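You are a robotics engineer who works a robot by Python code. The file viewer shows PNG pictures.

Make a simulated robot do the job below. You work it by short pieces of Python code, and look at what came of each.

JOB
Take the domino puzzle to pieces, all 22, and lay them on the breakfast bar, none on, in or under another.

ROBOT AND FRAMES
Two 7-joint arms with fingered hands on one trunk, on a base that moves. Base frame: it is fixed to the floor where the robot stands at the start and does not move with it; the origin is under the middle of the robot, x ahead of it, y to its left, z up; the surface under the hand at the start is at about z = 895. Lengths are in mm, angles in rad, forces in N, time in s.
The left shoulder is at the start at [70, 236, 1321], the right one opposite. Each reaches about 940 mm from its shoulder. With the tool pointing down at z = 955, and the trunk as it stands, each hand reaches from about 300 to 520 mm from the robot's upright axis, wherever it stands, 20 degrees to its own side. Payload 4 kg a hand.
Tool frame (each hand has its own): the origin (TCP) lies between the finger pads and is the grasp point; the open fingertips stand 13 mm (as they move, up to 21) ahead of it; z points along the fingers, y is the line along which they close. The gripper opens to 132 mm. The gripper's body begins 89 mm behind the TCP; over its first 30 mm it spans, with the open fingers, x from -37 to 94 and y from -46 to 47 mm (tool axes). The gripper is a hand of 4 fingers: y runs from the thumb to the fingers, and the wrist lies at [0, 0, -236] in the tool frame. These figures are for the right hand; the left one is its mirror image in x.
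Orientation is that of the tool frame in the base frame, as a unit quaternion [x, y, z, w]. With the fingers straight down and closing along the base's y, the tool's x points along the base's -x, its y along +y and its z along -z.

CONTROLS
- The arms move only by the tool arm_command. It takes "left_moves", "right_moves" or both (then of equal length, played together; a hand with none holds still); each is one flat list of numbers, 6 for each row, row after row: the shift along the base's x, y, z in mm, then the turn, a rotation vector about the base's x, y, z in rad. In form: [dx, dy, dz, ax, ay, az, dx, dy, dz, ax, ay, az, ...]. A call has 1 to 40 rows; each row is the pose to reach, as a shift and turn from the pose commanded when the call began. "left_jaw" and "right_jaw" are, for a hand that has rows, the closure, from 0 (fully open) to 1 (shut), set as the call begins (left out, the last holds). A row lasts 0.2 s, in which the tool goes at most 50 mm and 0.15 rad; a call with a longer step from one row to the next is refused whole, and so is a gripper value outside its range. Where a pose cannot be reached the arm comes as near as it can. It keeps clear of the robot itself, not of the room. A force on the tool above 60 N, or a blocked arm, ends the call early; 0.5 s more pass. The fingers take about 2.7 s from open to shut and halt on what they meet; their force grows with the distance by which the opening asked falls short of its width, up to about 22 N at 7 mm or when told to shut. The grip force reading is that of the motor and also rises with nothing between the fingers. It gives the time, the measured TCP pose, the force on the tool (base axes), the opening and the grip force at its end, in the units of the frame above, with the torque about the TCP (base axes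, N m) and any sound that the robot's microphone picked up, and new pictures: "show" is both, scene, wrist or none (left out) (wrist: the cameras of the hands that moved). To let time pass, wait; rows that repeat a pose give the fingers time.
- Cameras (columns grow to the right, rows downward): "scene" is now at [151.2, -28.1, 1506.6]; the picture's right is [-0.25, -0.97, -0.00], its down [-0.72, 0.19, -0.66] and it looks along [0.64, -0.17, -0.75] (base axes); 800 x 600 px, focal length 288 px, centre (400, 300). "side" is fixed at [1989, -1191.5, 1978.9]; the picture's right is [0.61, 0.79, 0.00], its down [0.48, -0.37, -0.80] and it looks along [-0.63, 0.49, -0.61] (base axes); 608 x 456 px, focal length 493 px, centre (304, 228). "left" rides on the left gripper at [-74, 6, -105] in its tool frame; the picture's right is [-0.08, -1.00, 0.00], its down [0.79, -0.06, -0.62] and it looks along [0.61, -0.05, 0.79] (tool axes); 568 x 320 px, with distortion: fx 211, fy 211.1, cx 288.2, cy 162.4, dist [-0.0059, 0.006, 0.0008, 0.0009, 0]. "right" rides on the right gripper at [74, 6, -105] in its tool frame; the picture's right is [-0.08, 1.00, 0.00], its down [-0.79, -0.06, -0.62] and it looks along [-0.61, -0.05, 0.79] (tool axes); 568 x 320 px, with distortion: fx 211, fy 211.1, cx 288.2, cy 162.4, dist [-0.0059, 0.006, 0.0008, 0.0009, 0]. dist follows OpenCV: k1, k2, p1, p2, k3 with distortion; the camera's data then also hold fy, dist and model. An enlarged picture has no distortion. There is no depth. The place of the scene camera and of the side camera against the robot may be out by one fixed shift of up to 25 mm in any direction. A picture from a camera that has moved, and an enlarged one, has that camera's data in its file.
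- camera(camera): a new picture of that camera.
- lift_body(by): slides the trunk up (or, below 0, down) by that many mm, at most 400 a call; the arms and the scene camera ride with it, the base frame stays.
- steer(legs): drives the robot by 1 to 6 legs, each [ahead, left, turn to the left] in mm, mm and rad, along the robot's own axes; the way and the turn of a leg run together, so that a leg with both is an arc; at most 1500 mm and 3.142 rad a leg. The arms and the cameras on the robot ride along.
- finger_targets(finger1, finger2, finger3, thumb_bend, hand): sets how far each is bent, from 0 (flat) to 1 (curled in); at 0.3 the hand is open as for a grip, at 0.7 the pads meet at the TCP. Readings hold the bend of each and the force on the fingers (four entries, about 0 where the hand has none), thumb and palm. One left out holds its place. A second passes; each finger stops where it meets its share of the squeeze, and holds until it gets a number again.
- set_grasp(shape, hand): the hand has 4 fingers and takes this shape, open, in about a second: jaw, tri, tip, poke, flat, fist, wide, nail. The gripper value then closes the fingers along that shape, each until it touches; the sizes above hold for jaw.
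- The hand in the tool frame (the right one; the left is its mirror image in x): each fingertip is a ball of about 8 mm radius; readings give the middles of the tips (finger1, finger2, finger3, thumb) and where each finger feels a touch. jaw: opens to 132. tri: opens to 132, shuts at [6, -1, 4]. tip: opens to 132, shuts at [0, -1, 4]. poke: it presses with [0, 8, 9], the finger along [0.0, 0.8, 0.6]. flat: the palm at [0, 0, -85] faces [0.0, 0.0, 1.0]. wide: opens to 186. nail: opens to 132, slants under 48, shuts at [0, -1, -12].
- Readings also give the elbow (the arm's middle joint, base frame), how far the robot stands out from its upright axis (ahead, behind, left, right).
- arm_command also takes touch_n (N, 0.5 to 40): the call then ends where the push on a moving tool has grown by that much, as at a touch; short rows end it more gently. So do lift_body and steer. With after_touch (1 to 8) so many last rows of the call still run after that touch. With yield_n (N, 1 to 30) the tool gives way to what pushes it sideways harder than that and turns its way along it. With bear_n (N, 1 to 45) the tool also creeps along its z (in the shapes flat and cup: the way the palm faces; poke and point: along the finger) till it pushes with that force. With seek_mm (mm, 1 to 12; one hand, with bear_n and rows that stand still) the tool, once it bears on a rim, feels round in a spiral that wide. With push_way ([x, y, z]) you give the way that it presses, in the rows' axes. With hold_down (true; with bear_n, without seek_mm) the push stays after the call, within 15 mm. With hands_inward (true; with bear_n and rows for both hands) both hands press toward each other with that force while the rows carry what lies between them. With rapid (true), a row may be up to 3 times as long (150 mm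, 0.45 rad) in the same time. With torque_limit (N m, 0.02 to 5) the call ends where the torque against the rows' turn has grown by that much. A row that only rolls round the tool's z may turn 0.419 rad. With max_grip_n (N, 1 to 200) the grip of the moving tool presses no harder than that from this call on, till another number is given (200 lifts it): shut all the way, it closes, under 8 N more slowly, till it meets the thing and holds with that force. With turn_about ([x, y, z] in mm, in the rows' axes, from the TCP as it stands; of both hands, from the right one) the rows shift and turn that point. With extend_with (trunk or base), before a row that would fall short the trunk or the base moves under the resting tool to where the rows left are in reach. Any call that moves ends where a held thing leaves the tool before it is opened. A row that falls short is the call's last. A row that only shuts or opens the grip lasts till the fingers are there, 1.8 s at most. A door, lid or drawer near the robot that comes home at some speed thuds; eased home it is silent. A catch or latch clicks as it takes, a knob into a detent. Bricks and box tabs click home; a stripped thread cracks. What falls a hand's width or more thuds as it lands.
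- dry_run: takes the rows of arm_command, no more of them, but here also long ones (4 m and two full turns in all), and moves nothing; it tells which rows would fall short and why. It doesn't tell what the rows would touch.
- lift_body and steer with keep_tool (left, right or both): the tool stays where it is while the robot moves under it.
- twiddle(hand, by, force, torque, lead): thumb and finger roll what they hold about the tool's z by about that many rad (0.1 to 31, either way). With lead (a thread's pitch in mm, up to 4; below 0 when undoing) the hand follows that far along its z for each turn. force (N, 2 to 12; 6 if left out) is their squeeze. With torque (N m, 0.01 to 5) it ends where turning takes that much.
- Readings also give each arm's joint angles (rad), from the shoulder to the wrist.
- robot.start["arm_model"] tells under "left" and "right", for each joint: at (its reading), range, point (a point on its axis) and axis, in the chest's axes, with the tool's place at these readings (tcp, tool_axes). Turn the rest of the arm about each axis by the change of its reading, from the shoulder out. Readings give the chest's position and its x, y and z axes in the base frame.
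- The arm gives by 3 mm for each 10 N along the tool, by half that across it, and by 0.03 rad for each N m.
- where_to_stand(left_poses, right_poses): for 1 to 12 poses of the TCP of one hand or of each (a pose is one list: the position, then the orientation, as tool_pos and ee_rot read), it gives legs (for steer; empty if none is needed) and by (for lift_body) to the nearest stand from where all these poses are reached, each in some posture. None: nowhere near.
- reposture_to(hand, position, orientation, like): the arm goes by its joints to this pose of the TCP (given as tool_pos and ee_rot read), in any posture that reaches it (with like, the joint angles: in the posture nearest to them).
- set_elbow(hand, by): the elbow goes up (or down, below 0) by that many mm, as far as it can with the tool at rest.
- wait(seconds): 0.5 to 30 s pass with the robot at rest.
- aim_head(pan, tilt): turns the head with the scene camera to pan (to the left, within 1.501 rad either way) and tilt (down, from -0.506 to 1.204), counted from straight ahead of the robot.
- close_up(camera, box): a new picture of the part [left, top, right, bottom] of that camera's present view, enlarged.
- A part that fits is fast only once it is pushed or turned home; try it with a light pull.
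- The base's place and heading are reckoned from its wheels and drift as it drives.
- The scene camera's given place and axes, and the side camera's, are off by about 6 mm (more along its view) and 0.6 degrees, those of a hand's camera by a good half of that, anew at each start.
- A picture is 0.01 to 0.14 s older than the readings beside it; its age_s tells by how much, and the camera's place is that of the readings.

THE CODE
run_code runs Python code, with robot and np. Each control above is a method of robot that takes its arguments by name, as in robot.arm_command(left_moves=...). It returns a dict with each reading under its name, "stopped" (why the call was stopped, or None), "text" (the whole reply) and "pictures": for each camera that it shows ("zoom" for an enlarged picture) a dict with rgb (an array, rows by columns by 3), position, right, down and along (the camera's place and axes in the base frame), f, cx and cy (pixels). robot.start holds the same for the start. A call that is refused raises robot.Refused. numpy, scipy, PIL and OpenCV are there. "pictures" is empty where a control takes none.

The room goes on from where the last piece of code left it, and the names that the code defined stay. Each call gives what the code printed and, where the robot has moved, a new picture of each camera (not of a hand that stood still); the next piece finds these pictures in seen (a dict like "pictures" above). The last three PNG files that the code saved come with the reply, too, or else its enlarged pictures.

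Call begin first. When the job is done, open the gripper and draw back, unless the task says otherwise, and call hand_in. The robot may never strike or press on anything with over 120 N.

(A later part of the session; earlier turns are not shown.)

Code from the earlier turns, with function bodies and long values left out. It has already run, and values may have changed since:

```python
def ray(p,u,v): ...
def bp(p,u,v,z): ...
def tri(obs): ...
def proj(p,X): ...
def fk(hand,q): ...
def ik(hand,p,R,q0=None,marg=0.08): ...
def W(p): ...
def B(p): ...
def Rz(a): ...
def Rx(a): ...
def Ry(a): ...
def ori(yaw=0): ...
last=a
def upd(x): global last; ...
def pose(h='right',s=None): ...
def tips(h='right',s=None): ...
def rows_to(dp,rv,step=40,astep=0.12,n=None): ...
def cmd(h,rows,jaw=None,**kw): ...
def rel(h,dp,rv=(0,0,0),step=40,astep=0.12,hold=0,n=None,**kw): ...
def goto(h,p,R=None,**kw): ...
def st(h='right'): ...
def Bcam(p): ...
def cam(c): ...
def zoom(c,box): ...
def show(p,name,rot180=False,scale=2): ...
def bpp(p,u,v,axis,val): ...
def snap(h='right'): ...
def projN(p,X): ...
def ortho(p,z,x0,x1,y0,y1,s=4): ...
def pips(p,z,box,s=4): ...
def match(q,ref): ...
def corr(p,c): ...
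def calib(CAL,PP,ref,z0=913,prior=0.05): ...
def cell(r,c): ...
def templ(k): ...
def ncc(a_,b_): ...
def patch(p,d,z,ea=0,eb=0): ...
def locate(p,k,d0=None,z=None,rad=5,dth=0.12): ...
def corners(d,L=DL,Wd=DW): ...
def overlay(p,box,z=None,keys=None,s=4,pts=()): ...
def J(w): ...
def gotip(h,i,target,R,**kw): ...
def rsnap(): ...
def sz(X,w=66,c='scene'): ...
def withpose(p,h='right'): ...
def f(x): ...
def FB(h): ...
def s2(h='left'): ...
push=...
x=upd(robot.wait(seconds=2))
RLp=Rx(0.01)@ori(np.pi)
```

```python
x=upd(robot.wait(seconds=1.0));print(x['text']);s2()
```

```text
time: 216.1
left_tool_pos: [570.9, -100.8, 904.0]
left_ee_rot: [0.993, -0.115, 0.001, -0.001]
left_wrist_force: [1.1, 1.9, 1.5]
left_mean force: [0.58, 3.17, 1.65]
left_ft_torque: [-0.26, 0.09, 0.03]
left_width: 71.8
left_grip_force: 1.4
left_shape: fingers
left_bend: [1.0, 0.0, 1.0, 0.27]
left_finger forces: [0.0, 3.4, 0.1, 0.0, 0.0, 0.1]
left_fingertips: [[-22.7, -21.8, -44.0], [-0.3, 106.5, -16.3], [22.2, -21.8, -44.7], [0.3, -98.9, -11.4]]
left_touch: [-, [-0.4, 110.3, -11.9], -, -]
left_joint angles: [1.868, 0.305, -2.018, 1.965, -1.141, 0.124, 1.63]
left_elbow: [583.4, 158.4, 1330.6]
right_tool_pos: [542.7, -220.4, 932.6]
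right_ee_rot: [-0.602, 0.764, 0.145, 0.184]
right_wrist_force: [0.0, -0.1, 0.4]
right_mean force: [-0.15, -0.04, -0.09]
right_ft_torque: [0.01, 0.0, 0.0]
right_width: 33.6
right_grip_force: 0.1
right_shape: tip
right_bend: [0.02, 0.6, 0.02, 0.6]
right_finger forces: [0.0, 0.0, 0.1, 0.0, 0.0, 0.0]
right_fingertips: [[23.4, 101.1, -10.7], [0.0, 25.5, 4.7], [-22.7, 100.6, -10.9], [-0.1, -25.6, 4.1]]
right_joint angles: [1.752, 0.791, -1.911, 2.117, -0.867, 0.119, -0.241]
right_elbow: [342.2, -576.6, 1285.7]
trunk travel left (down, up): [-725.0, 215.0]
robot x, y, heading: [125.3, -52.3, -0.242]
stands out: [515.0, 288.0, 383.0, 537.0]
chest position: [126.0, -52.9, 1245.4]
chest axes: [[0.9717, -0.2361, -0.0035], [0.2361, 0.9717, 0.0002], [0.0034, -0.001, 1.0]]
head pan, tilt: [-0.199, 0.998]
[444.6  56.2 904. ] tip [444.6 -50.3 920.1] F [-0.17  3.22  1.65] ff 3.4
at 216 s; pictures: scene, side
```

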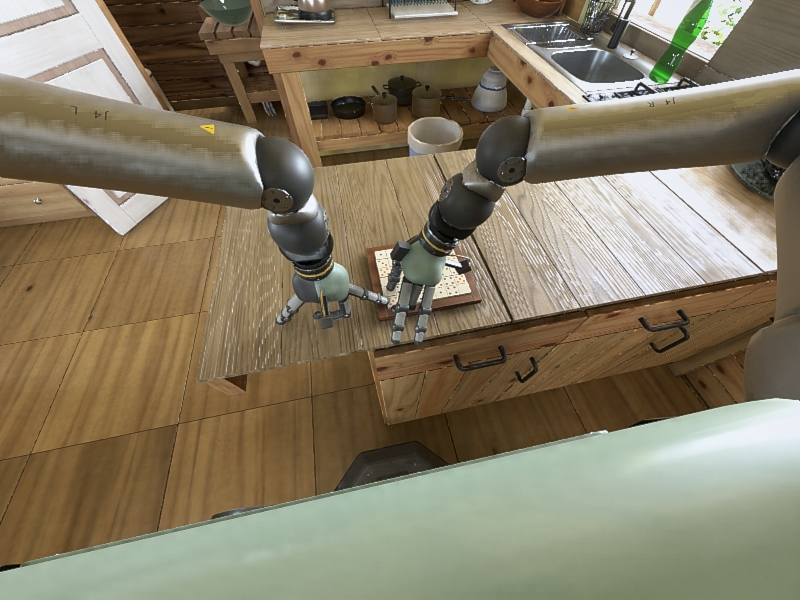

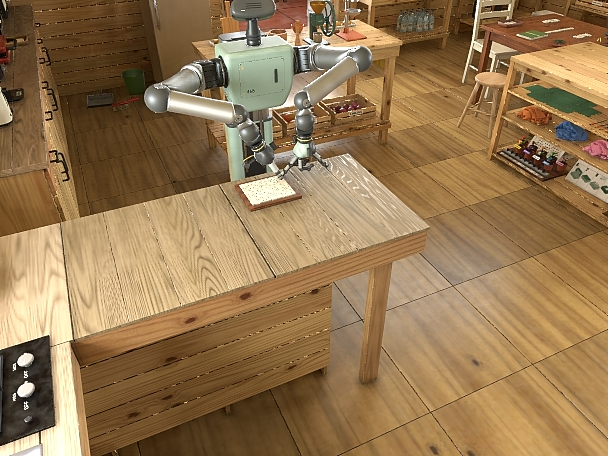

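```python
rel('left',[0,8,6],step=5)
rel('left',[0,25,22],step=20)
x=upd(robot.finger_targets(finger2=0.3,hand='left'));upd(robot.wait(seconds=1));print(last['left_fingertips'],last['left_bend'])
RLp=Rx(0.0)@ori(np.pi)
gotip('left',1,[444.5,-38,926],RLp,step=10,hold=1);print(tips('left'))
rel('left',[0,0,-14],step=0.8,touch_n=1.2);s2()
rel('left',[0,0,0],hold=3);s2()
import re
def touch(h='left'):
    m=re.search(h+r'_touch: (.*)',last['text']);return m.group(1) if m else None
print(touch(),last['left_fingertips'][1])
z1=sz([445,-60,915],50);z2=sz([444,-45,915],48,'right')
```

```text
[[-22.7, -21.8, -44.0], [-0.6, 73.8, 5.2], [22.2, -21.8, -44.7], [0.3, -98.9, -11.4]] [1.0, 0.3, 1.0, 0.27]
[[422.865  56.084 975.685]
 [444.778 -39.245 925.879]
 [467.767  56.055 976.264]
 [445.822 133.357 943.465]]
STOP: stopped in row 14 (left hand): the force on the tool changed by as much as was asked; the commanded pose now lies on the row's line, as far along as the tool got
[445.4  35.2 922.1] tip [444.9 -38.9 916.2] F [-0.46  0.2   0.9 ] ff 1.7
[445.3  34.9 922.4] tip [445.3 -38.2 916.6] F [ 0.   -0.23  1.23] ff 1.4
[-, [0.2, 72.8, 13.1], -, -] [-0.1, 73.1, 6.0]
at 226 s; pictures: scene, left, side, 278_zoom.png, 280_zoom.png
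```

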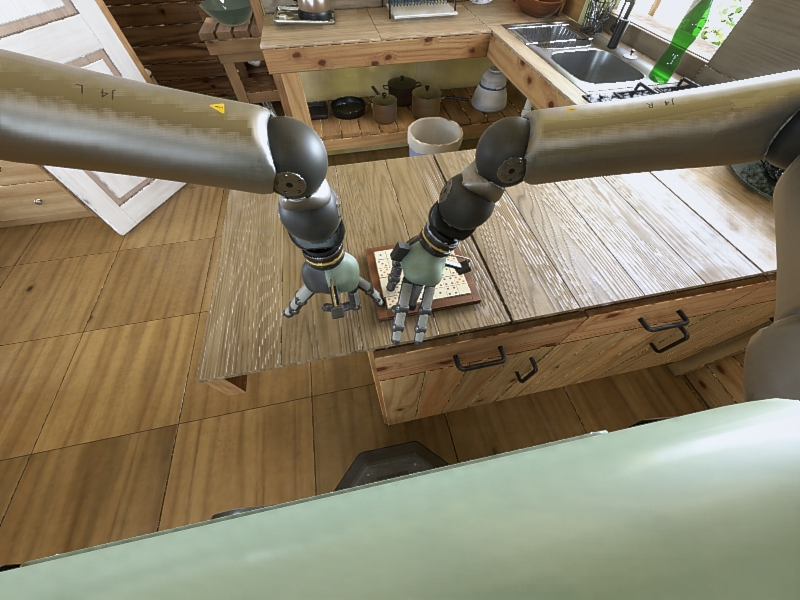

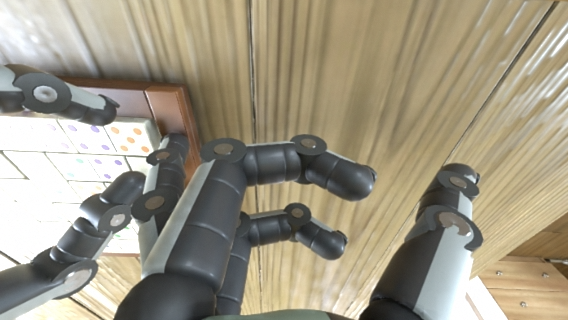

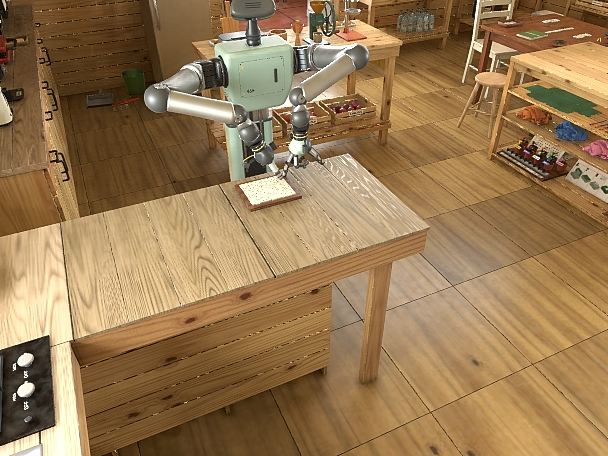

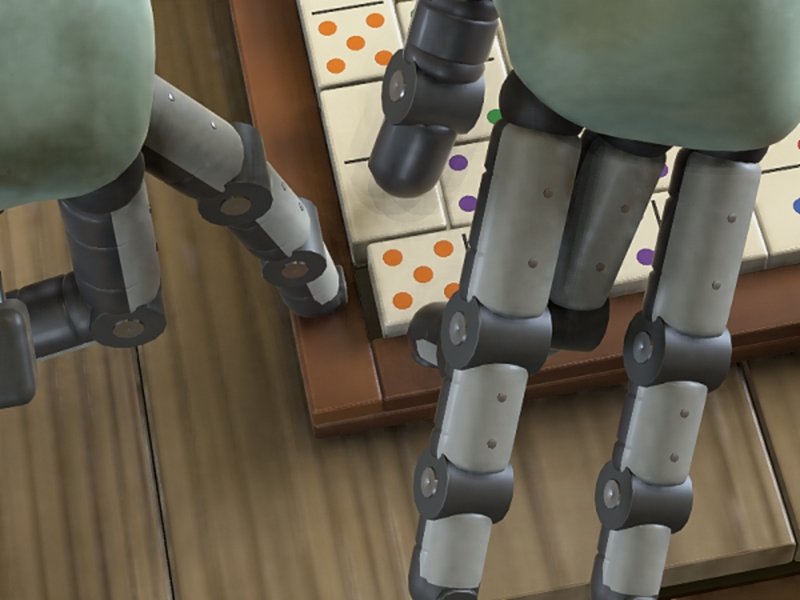

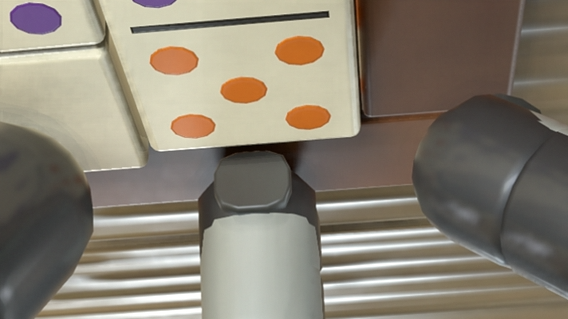

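```python
def s3(h='left'):
    s2(h); t=touch(h); print('    ',t,last[h+'_fingertips'][1])
rel('left',[0,-2.5,0.5],n=2,hold=2);s3()
for i in range(9):
    rel('left',[0,-1.2,0],n=2,hold=3);s3()
    if FB('left')[1]>1.8: break
z1=sz([445,-60,915],50);z2=sz([444,-45,915],48,'right')
```

```text
[443.9  32.2 923.2] tip [444.4 -42.5 917.5] F [ 0.02 -0.03  0.34] ff 0.2
     None [0.4, 74.7, 5.4]
[445.   31.5 921.9] tip [445.  -42.  917.1] F [-0.22  0.07  0.96] ff 0.3
     None [-0.1, 73.6, 4.7]
[444.2  30.4 923.9] tip [444.1 -44.9 918.7] F [ 0.05 -0.32  0.17] ff 0.3
     None [-0.1, 75.3, 4.9]
[444.2  30.4 924. ] tip [444.1 -44.9 918.8] F [0.23 0.48 0.5 ] ff 0.3
     None [-0.1, 75.3, 4.9]
[445.   27.4 923.1] tip [444.8 -46.3 918.3] F [-0.34 -0.12 -0.13] ff 0.1
     None [-0.3, 73.7, 4.5]
[445.   27.6 923.3] tip [444.8 -46.  918.5] F [-0.23  1.23  0.65] ff 2.0
     [-, [2.1, 80.1, 9.0], -, -] [-0.3, 73.7, 4.5]
[445.   26.  923.2] tip [445.4 -46.8 917.4] F [-0.08  1.3   1.53] ff 2.7
     [-, [0.7, 78.1, 9.2], -, -] [0.3, 72.8, 5.7]
[444.4  25.5 922.7] tip [443.2 -46.2 918.2] F [0.36 3.1  1.37] ff 4.1
     [-, [3.4, 77.4, 9.0], -, -] [-1.0, 71.7, 4.4]
at 237 s; pictures: scene, left, side, 291_zoom.png, 293_zoom.png
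```

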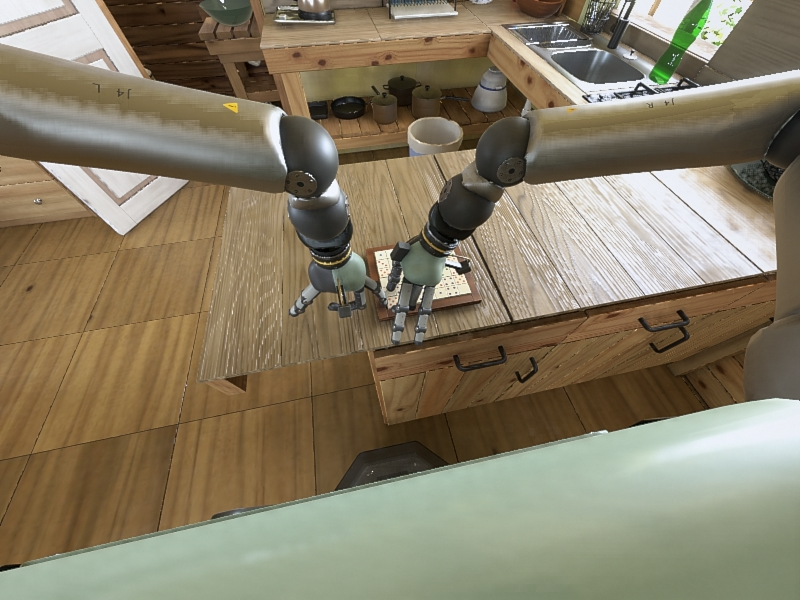

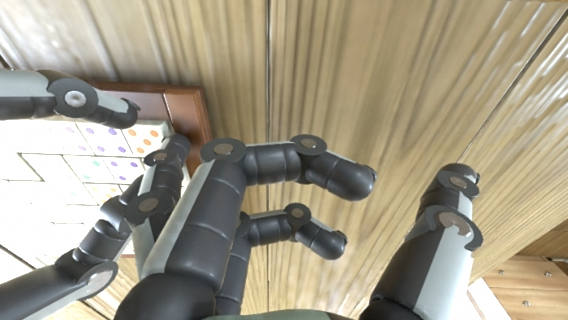

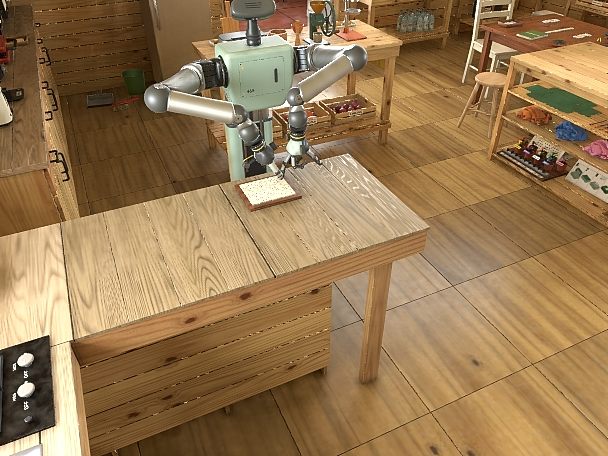

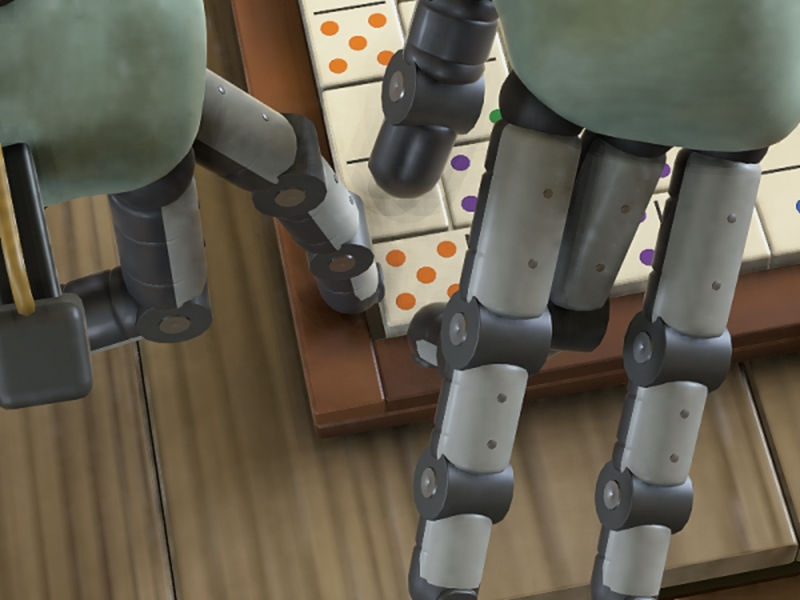

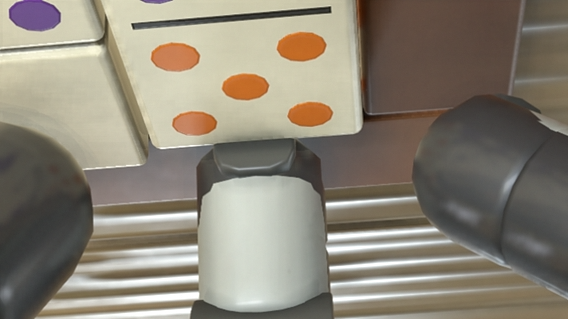

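```python
for i in range(5):
    rel('left',[0,-0.3,1.3],hold=3);s3()
    if last['left_finger forces'][1]<0.5: break
z1=sz([445,-60,915],50);z2=sz([444,-45,915],48,'right')
```

```text
[445.1  24.4 922.5] tip [444.9 -49.3 918.3] F [-0.03  1.8  -0.13] ff 2.2
     [-, [4.1, 81.5, 8.3], -, -] [0.2, 73.7, 4.1]
[445.5  25.  925.2] tip [445.2 -49.1 919.6] F [-0.4   1.1   0.27] ff 2.3
     [-, [4.5, 80.8, 10.4], -, -] [0.1, 74.1, 5.3]
[444.9  23.6 926.5] tip [444.6 -50.5 920.9] F [-0.17  1.71 -0.09] ff 2.5
     [-, [4.6, 80.1, 9.5], -, -] [0.1, 74.1, 5.3]
[444.5  22.8 928.4] tip [444.6 -50.6 923.5] F [0.11 2.74 0.  ] ff 2.7
     [-, [4.8, 80.4, 11.0], -, -] [0.4, 73.4, 4.8]
[445.2  22.2 930.5] tip [445.2 -51.2 925.6] F [-0.16  1.63  0.28] ff 2.3
     [-, [5.2, 80.7, 10.4], -, -] [0.4, 73.4, 4.8]
at 243 s; pictures: scene, left, side, 301_zoom.png, 303_zoom.png
```

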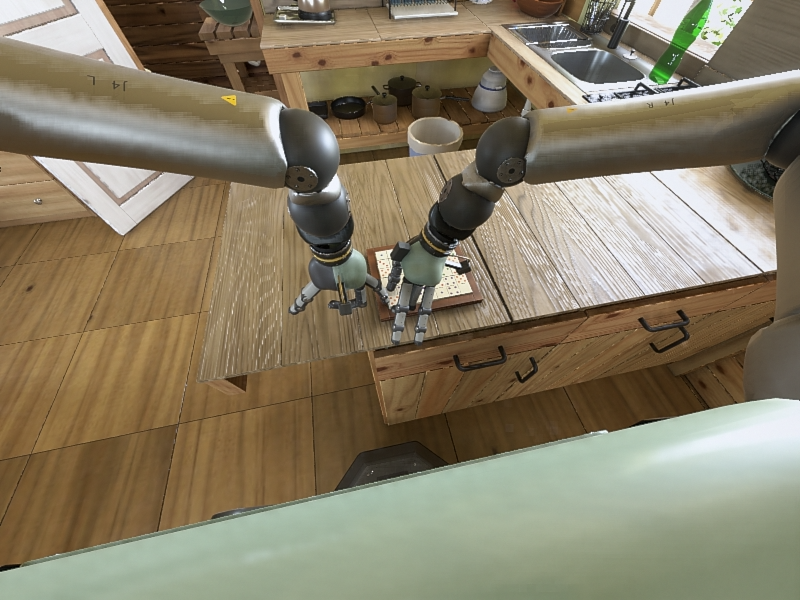

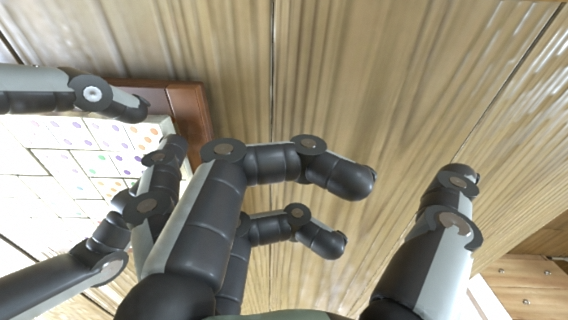

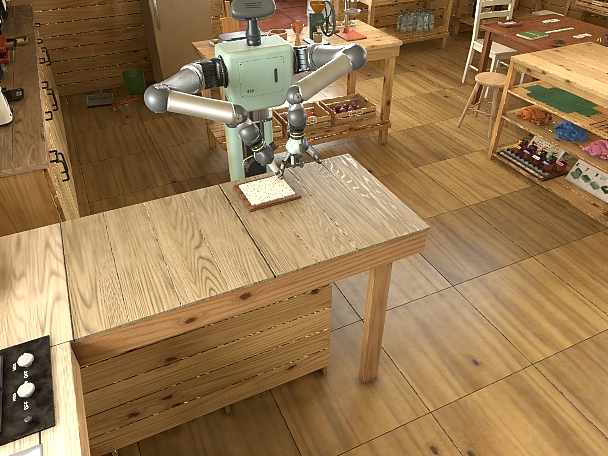

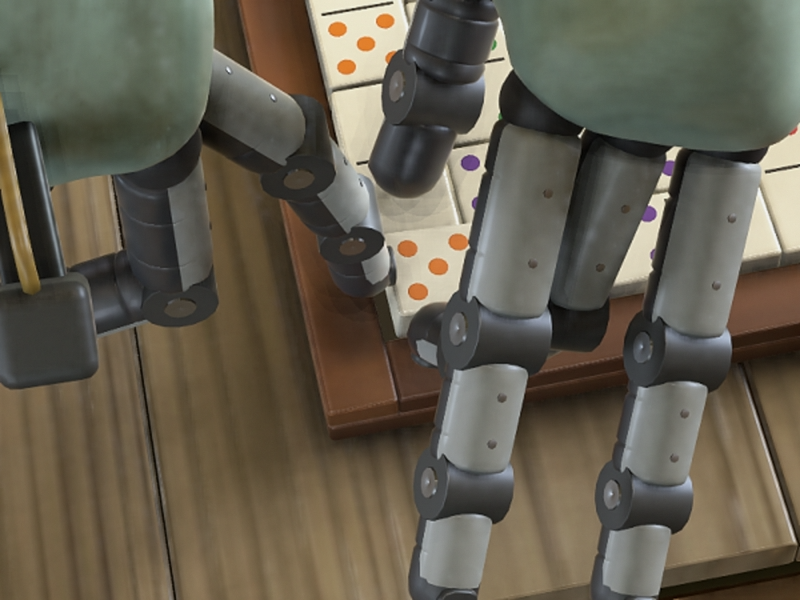

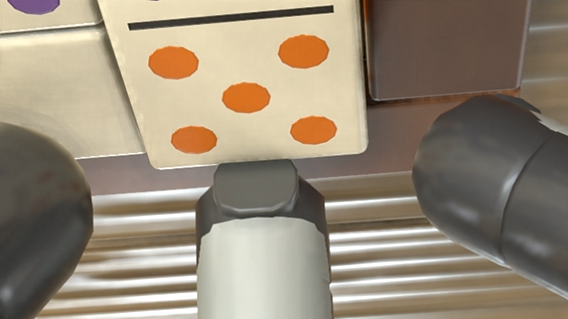

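```python
rel('right',[0,-4.5,0],n=2)
h=5
for i in range(9):
    dz=2.0; dy=np.sqrt(51**2-h**2)-np.sqrt(51**2-(h+dz)**2); h+=dz
    ff=last['left_finger forces'][1]
    rel('left',[0,-dy-(0.5 if ff<1.7 else 0.05),dz],hold=1);s3()
    if last['left_finger forces'][1]<0.4 or tips('left')[1][2]>941: break
z1=sz([445,-60,915],50);z2=sz([444,-60,925],70,'right')
```

```text
[444.8  23.3 931.3] tip [444.7 -50.4 924.9] F [ 0.37  2.35 -0.6 ] ff 2.1
     [-, [5.7, 81.1, 12.2], -, -] [0.2, 73.7, 6.3]
[445.2  22.7 933.1] tip [445.  -49.8 928. ] F [-0.42  1.34  0.5 ] ff 1.4
     [-, [4.9, 79.3, 12.4], -, -] [0.2, 72.5, 5.0]
[445.3  22.6 936. ] tip [444.3 -51.6 931.9] F [-0.5   2.96  0.9 ] ff 2.4
     [-, [4.7, 81.8, 10.8], -, -] [-0.7, 74.2, 4.0]
[444.6  21.4 938. ] tip [444.5 -51.  932. ] F [-0.07  2.45  0.4 ] ff 1.9
     [-, [5.4, 79.6, 12.4], -, -] [0.3, 72.4, 5.9]
[444.8  21.  939.9] tip [444.6 -51.4 934. ] F [0.21 1.7  0.4 ] ff 1.7
     [-, [5.2, 79.3, 11.8], -, -] [0.3, 72.4, 5.9]
[444.3  19.4 942.4] tip [443.6 -53.2 937.1] F [-0.44  1.85  0.5 ] ff 2.6
     [-, [5.0, 79.6, 11.3], -, -] [-0.4, 72.6, 5.0]
[444.   19.4 942.9] tip [443.9 -53.4 936.9] F [-0.21  3.03  0.6 ] ff 2.9
     [-, [4.8, 80.2, 12.2], -, -] [0.2, 72.8, 5.7]
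[444.5  16.9 946.3] tip [444.6 -54.3 938.9] F [-0.71 -0.89  1.2 ] ff 0.0
     None [0.6, 71.2, 7.3]
at 252 s; pictures: scene, right, left, side, 315_zoom.png, 317_zoom.png
```

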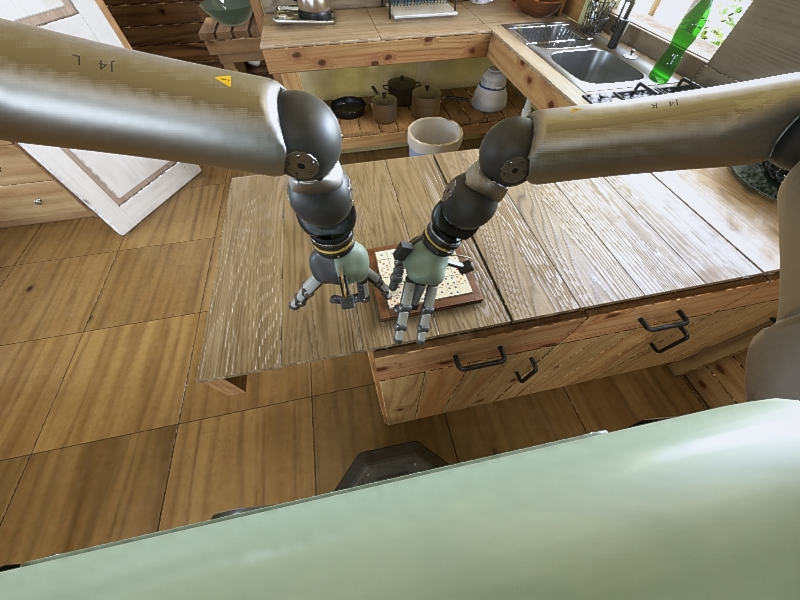

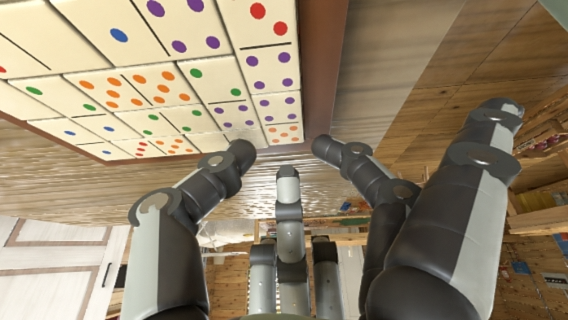

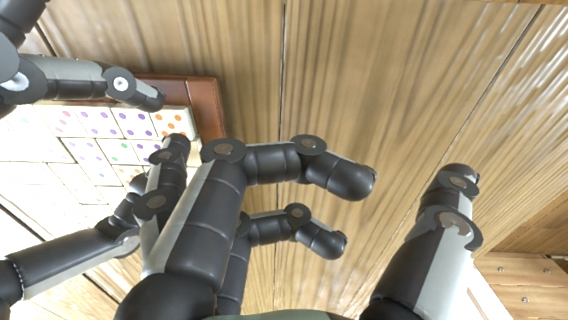

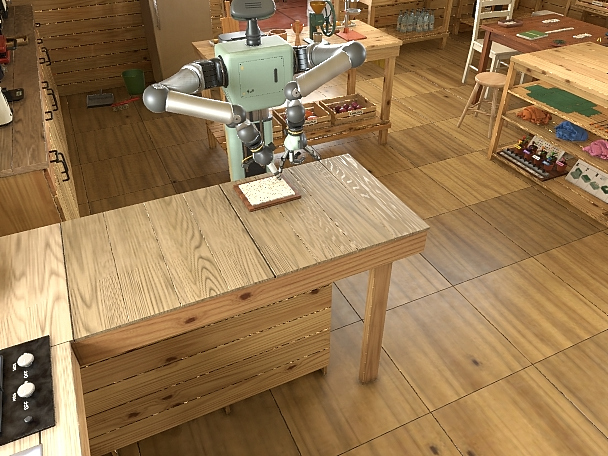

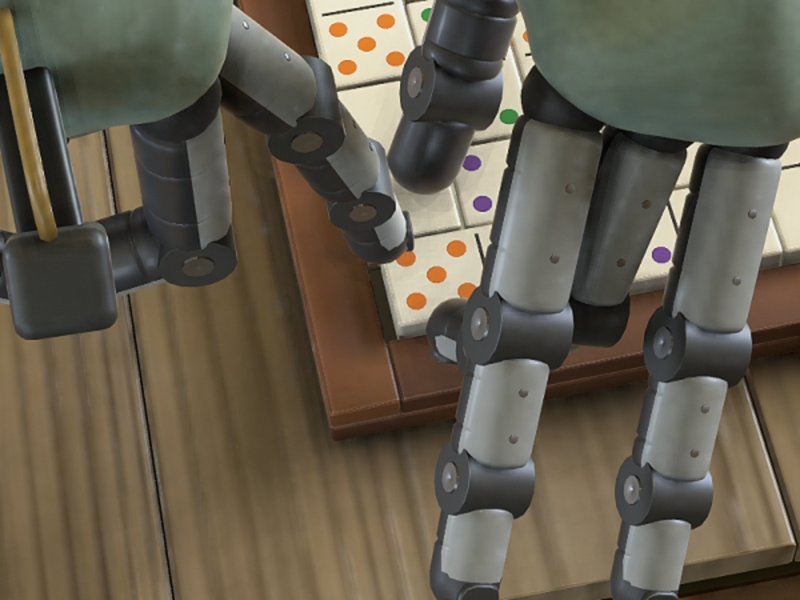

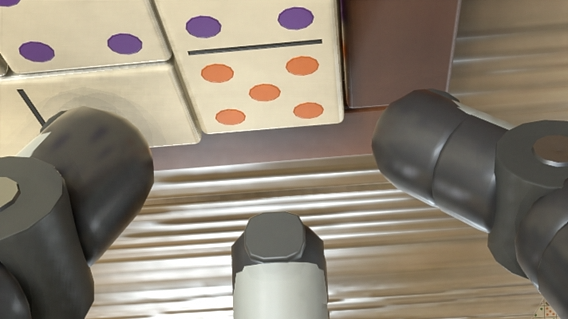

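```python
rel('left',[0,18,0],step=10)
x=upd(robot.finger_targets(finger2=0.25,hand='left'));upd(robot.wait(seconds=0.6));print(last['left_fingertips'],last['left_bend'])
# right pinch: nearer the end and just above the neighbours
rel('right',[0.3,4.5,0],n=2)
rel('right',[0,0,-8],step=0.8,touch_n=1.2);st();print(tips()[[1,3]],touch('right'))
rel('right',[0,0,1.3],hold=2);st();print(tips()[[1,3]])
gotip('left',1,[444.5,-43,924],RLp,step=8,hold=1);print(tips('left')[1])
rel('left',[0,0,-12],step=0.8,touch_n=1.2);s3()
rel('left',[0,0,0],hold=3);s3()
for i in range(9):
    rel('left',[0,-1.3,0],n=2,hold=3);s3()
    if FB('left')[1]>1.8: break
z1=sz([445,-60,915],50);z2=sz([444,-55,915],60,'right')
```

```text
[[-22.7, -21.8, -44.0], [0.5, 78.7, 3.1], [22.2, -21.8, -44.7], [0.3, -98.9, -11.4]] [1.0, 0.25, 1.0, 0.28]
STOP: stopped in row 3 (right hand): the force on the tool changed by as much as was asked; the commanded pose now lies on the row's line, as far along as the tool got
right p [444.  -67.5 930.3] rv [ 0.37  -0.371  1.535] F [1.34 0.42 0.2 ] w 33.6 ff [0.0, 0.0, 0.1, 0.0, 1.0, 0.0] t 256.2
[[418.554 -65.244 926.126]
 [469.653 -65.613 926.686]] [-, -, -, [5.4, -29.2, 13.7]]
right p [442.8 -68.3 932.1] rv [ 0.37  -0.369  1.538] F [0.02 0.11 0.08] w 33.6 ff [0.0, 0.0, 0.0, 0.0, 0.0, 0.1] t 256.9
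[[417.299 -66.138 927.937]
 [468.4   -66.352 928.469]]
[442.55  -45.303 923.361]
STOP: stopped in row 12 (left hand): the force on the tool changed by as much as was asked; the commanded pose now lies on the row's line, as far along as the tool got
[443.5  35.6 918.9] tip [443.  -44.7 916.9] F [-0.37 -0.6   0.3 ] ff 0.3
     [-, [0.8, 80.6, 9.6], -, -] [0.0, 80.3, 2.0]
[444.4  34.6 919.3] tip [443.7 -47.8 917.6] F [-0.   -0.3   0.92] ff 0.1
     None [-0.3, 82.4, 1.6]
[444.2  34.4 918.6] tip [443.6 -45.  916. ] F [0.15 0.19 1.2 ] ff 0.8
     [-, [0.3, 77.7, 10.2], -, -] [-0.1, 79.4, 2.8]
[444.2  34.  918.3] tip [444.1 -47.5 916. ] F [-0.19  0.19  0.73] ff 0.2
     None [0.1, 81.5, 2.2]
[444.3  32.3 919.6] tip [444.2 -49.2 917.3] F [-0.12 -0.09  0.62] ff 0.2
     None [0.1, 81.5, 2.2]
[443.2  29.6 919.8] tip [440.9 -49.5 917.4] F [-0.15  1.02  0.38] ff 1.0
     [-, [-0.2, 78.9, 10.2], -, -] [-1.8, 79.1, 2.4]
[443.4  29.2 920.4] tip [443.2 -48.3 917.2] F [-0.35  0.43  1.01] ff 2.0
     [-, [0.3, 77.8, 11.7], -, -] [0.3, 77.5, 3.4]
[443.5  27.  921.5] tip [442.9 -50.3 917.8] F [-0.    1.82  1.66] ff 3.9
     [-, [1.0, 79.1, 10.7], -, -] [-0.3, 77.3, 4.0]
at 271 s; pictures: scene, right, left, side, 335_zoom.png, 337_zoom.png
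```

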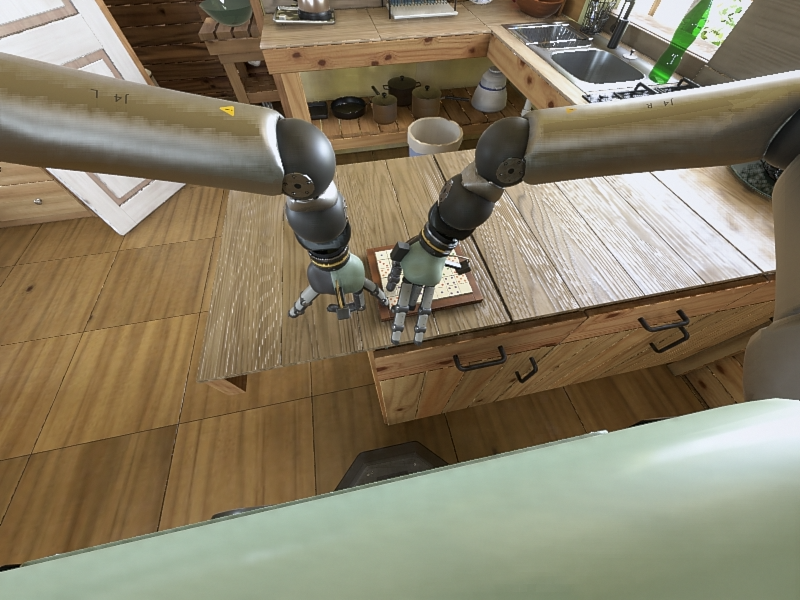

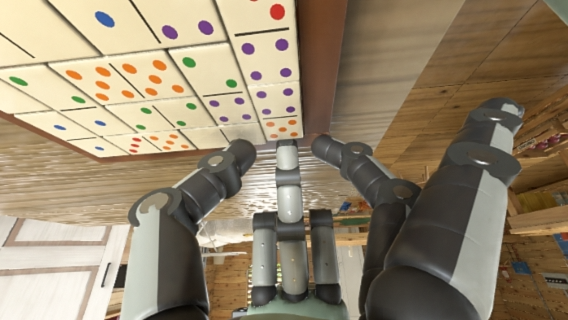

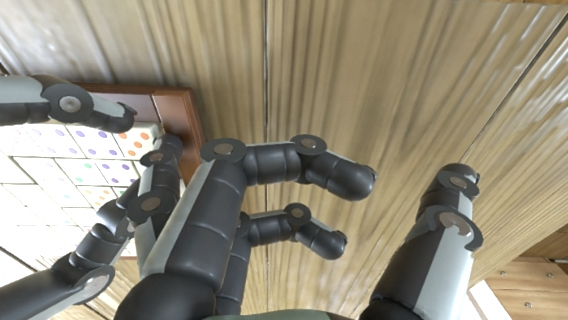

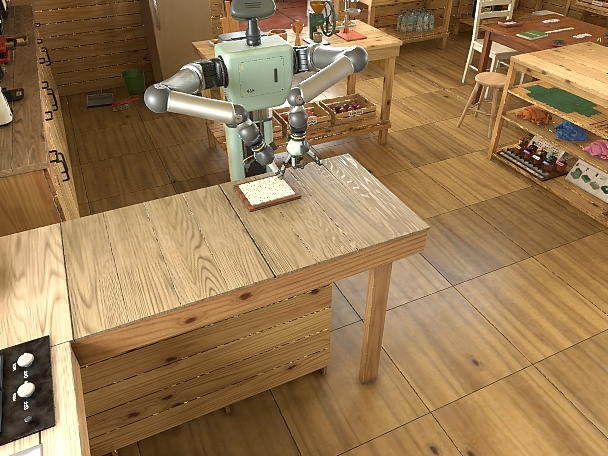

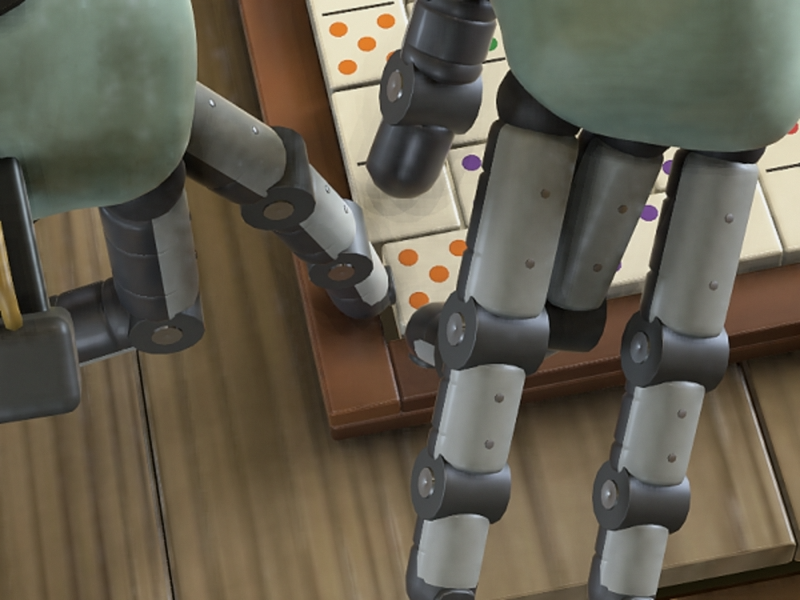

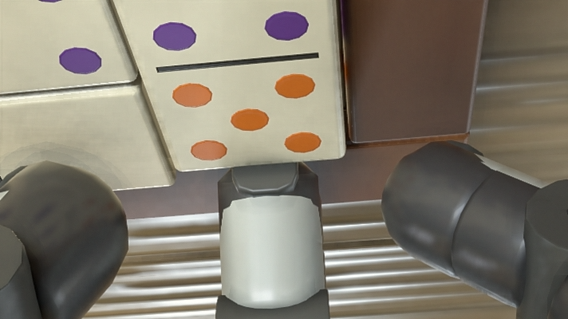

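```python
h=0;ok=True
for dz in [1.3,1.3,1.5,2,2,2,2,2,2,2,2]:
    dy=np.sqrt(51**2-h**2)-np.sqrt(51**2-(h+dz)**2); h+=dz
    ff=last['left_finger forces'][1]
    rel('left',[0,-dy-(0.6 if ff<1.7 else 0.15),dz],hold=1);s2()
    if last['left_finger forces'][1]<0.4: ok=False;break
    if pose('left')[0][2]>940: break
if ok:
    x=rel('right',[0,0,0],hold=5,jaw=1,max_grip_n=8);st();print(touch('right'),x['right_grip_force']);s2()
z1=sz([445,-60,915],50);z2=sz([444,-60,925],70,'right')
```

```text
[443.5  28.5 920.9] tip [443.2 -50.7 918.8] F [ 1.25  2.97 -1.3 ] ff 2.5
[443.9  27.3 923.3] tip [443.6 -50.4 919.4] F [0.29 2.23 0.1 ] ff 1.8
[443.1  27.7 923.6] tip [442.6 -51.4 921.4] F [-1.37  3.58  0.9 ] ff 3.0
[443.9  27.1 927.1] tip [443.2 -51.1 922.3] F [ 0.07 -0.29 -0.6 ] ff 0.1
at 274 s; pictures: scene, left, side, 344_zoom.png, 346_zoom.png
```

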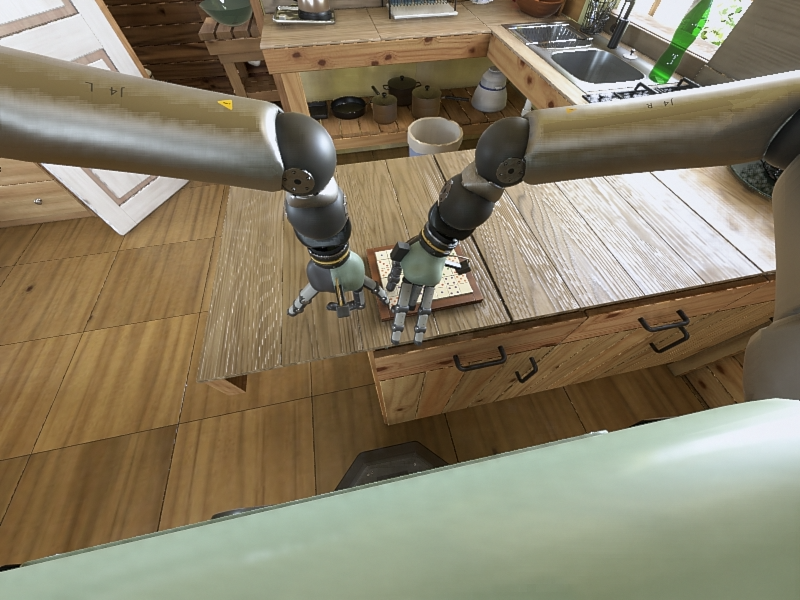

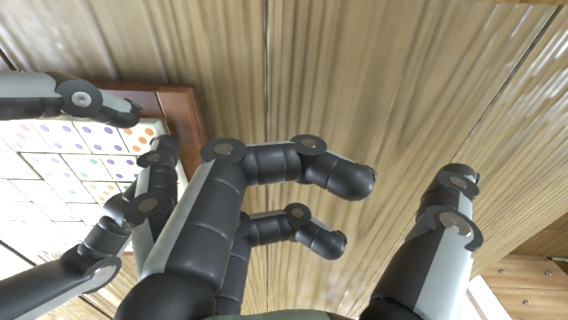

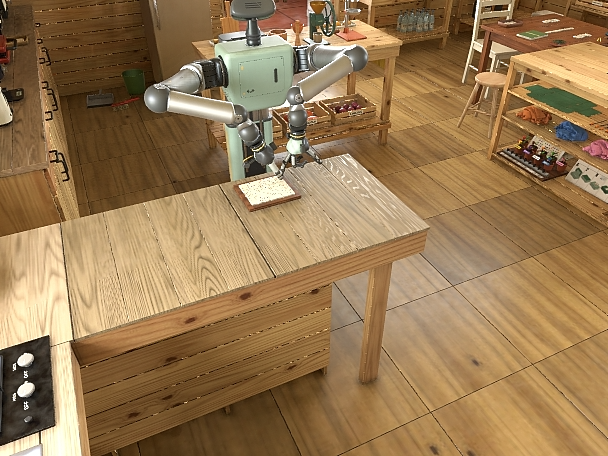

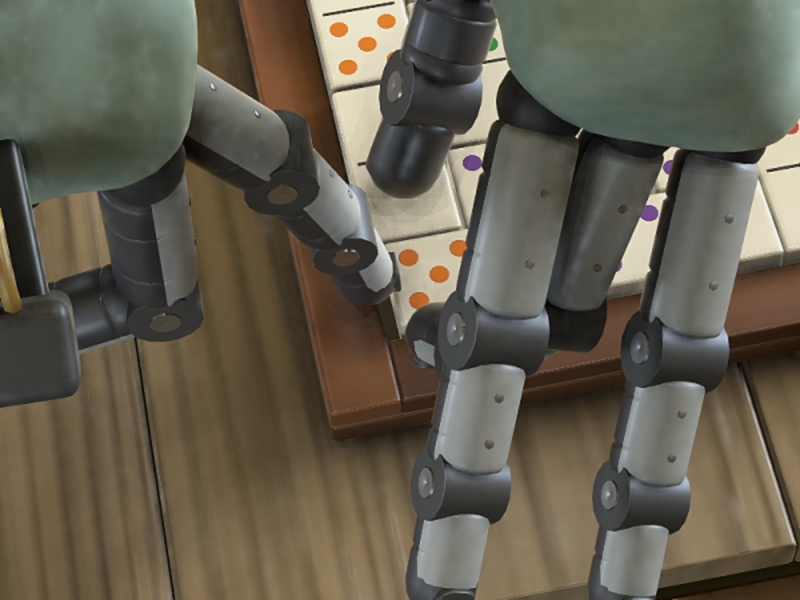

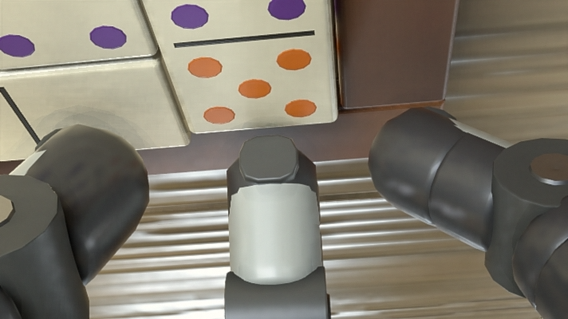

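```python
rel('left',[0,8,4],step=5)
rel('left',[0,90,40],step=30)
upd(robot.set_grasp(shape='jaw',hand='left'))
x=upd(robot.finger_targets(finger1=1,finger2=0.0,finger3=1,thumb_bend=0.0,hand='left'))
x=upd(robot.wait(seconds=2));print(x['left_fingertips'],x['left_bend'])
rel('right',[0.3,0,-0.8],hold=1)
RLp=Rx(0.085)@ori(np.pi)
goto('left',[445,62,930],RLp,step=20,hold=1);s2()
goto('left',[445,61,917],RLp,step=8,hold=1);s2()
rel('left',[0,0,-10],step=0.8,touch_n=1.2);s3()
rel('left',[0,0,0],hold=3);s3()
```

```text
[[-22.5, -19.9, -16.6], [-0.2, 103.1, -12.9], [23.5, -19.8, -17.0], [-0.1, -97.8, -11.0]] [0.87, 0.0, 0.87, 0.25]
[447.4  62.6 929.4] tip [447.5 -41.2 933.9] F [1.02 0.04 0.7 ] ff 0.1
[444.4  60.  916.4] tip [444.5 -43.8 920.9] F [ 0.1   0.02 -0.2 ] ff 0.0
STOP: stopped in row 8 (left hand): the force on the tool changed by as much as was asked; the commanded pose now lies on the row's line, as far along as the tool got
[445.6  59.1 912.2] tip [445.7 -47.1 918.3] F [-0.56  0.18  0.7 ] ff 0.1
     None [-0.1, 105.4, -14.6]
[445.7  59.4 912.2] tip [446.4 -46.1 919. ] F [0.06 0.02 0.25] ff 0.0
     None [0.4, 104.6, -15.3]
at 287 s; pictures: scene, left, side
```

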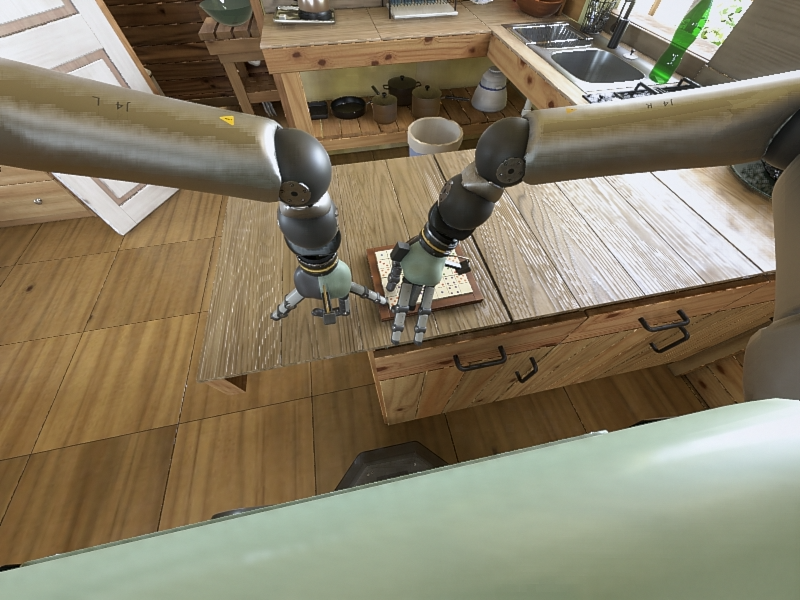

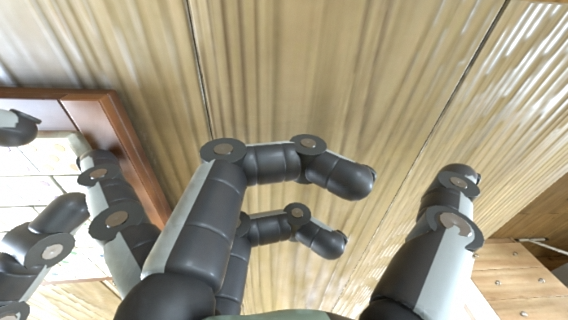

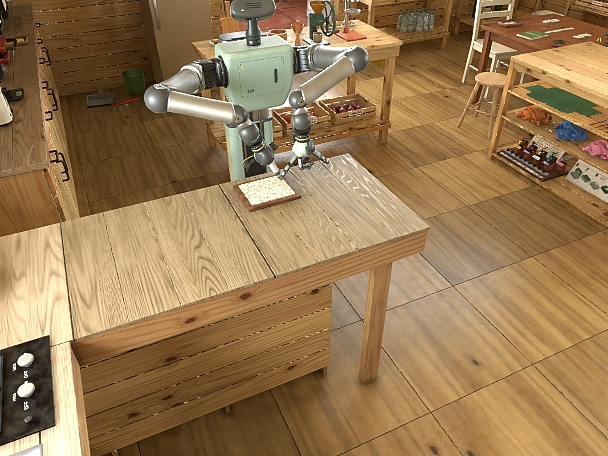

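```python
for i in range(4):
    rel('left',[0,0,-0.5],hold=2);s3()
    if last['left_finger forces'][1]>=0.5: break
for i in range(8):
    rel('left',[0,-1.5,0],n=2,hold=2);s3()
    if FB('left')[1]>0.9 and last['left_finger forces'][1]>3: break
z1=sz([445,-60,915],50);z2=sz([444,-55,915],60,'right')
```

```text
[445.6  59.1 912.3] tip [445.1 -46.4 917.3] F [ 0.06 -0.22  0.26] ff 0.4
     None [-0.8, 104.8, -13.7]
[444.9  60.5 911.6] tip [444.9 -46.7 918.1] F [-0.01 -0.02  0.81] ff 0.0
     None [-0.1, 106.3, -15.1]
[445.3  60.3 911.5] tip [445.8 -45.2 917.4] F [-0.1  -0.02  2.14] ff 0.8
     [-, [0.3, 106.2, -6.9], -, -] [0.4, 104.7, -14.3]
[444.2  58.1 911.7] tip [444.6 -47.1 916.7] F [ 0.12 -1.    1.67] ff 3.1
     [-, [0.8, 103.6, -6.6], -, -] [0.2, 104.5, -13.4]
[444.6  57.1 909.9] tip [444.9 -50.9 917.8] F [0.48 0.58 0.46] ff 0.9
     [-, [0.4, 112.8, -12.6], -, -] [-0.1, 107.0, -17.1]
[444.3  55.1 910.1] tip [444.1 -51.9 916.6] F [0.23 2.44 1.24] ff 3.0
     [-, [0.1, 112.9, -13.4], -, -] [-0.4, 106.1, -15.4]
[445.6  55.2 910.9] tip [446.4 -51.7 917.5] F [-0.06  3.14  1.11] ff 4.5
     [-, [0.2, 110.9, -12.0], -, -] [0.6, 106.0, -15.5]
at 294 s; pictures: scene, left, side, 367_zoom.png, 369_zoom.png
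```

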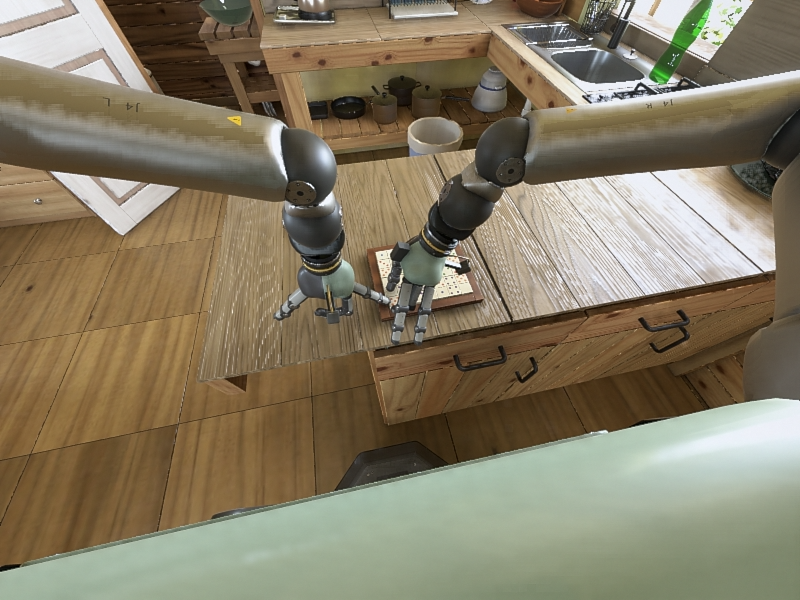

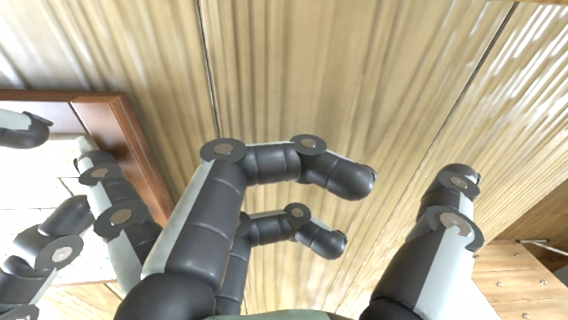

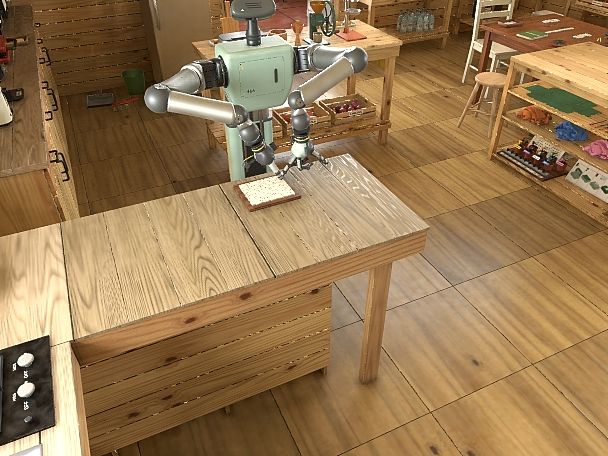

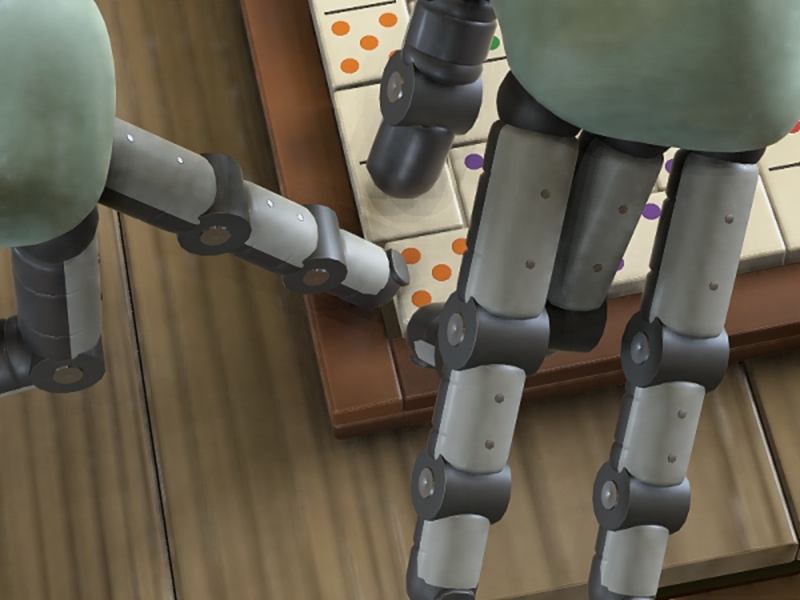

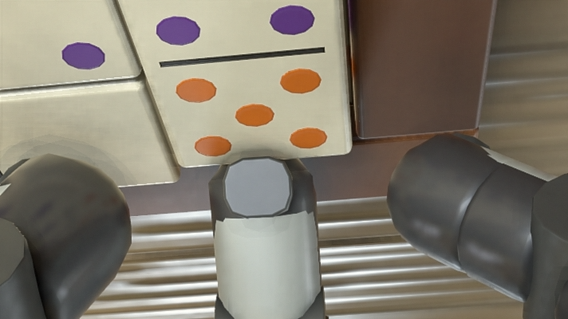

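```python
ok=True
for dz,dy in [(1.3,1.3),(1.3,1.3),(1.3,1.0),(2,0.7),(3,0.7)]:
    ff=last['left_finger forces'][1]
    rel('left',[0,-dy-(0.7 if ff<2 else 0),dz],hold=1);s3()
    if last['left_finger forces'][1]<0.3: ok=False;break
z1=sz([445,-60,915],50);z2=sz([444,-60,920],60,'right')
```

```text
[444.3  52.7 912. ] tip [444.9 -53.  918.1] F [-0.27  3.74  2.2 ] ff 3.8
     [-, [-0.8, 110.7, -10.9], -, -] [0.4, 104.8, -14.9]
[445.7  52.7 912.2] tip [446.  -53.1 917.7] F [-0.5   3.38  2.2 ] ff 3.1
     [-, [0.1, 109.7, -10.1], -, -] [0.1, 105.0, -14.3]
[445.   51.8 913.9] tip [445.6 -53.  919.1] F [-0.06  3.69  0.5 ] ff 2.9
     [-, [-0.4, 109.8, -10.1], -, -] [0.4, 104.0, -13.9]
[445.2  48.9 916.2] tip [445.9 -59.2 923.5] F [-0.1  -0.02  0.  ] ff 0.1
     None [0.3, 107.0, -16.8]
at 297 s; pictures: scene, left, side, 376_zoom.png, 378_zoom.png
```

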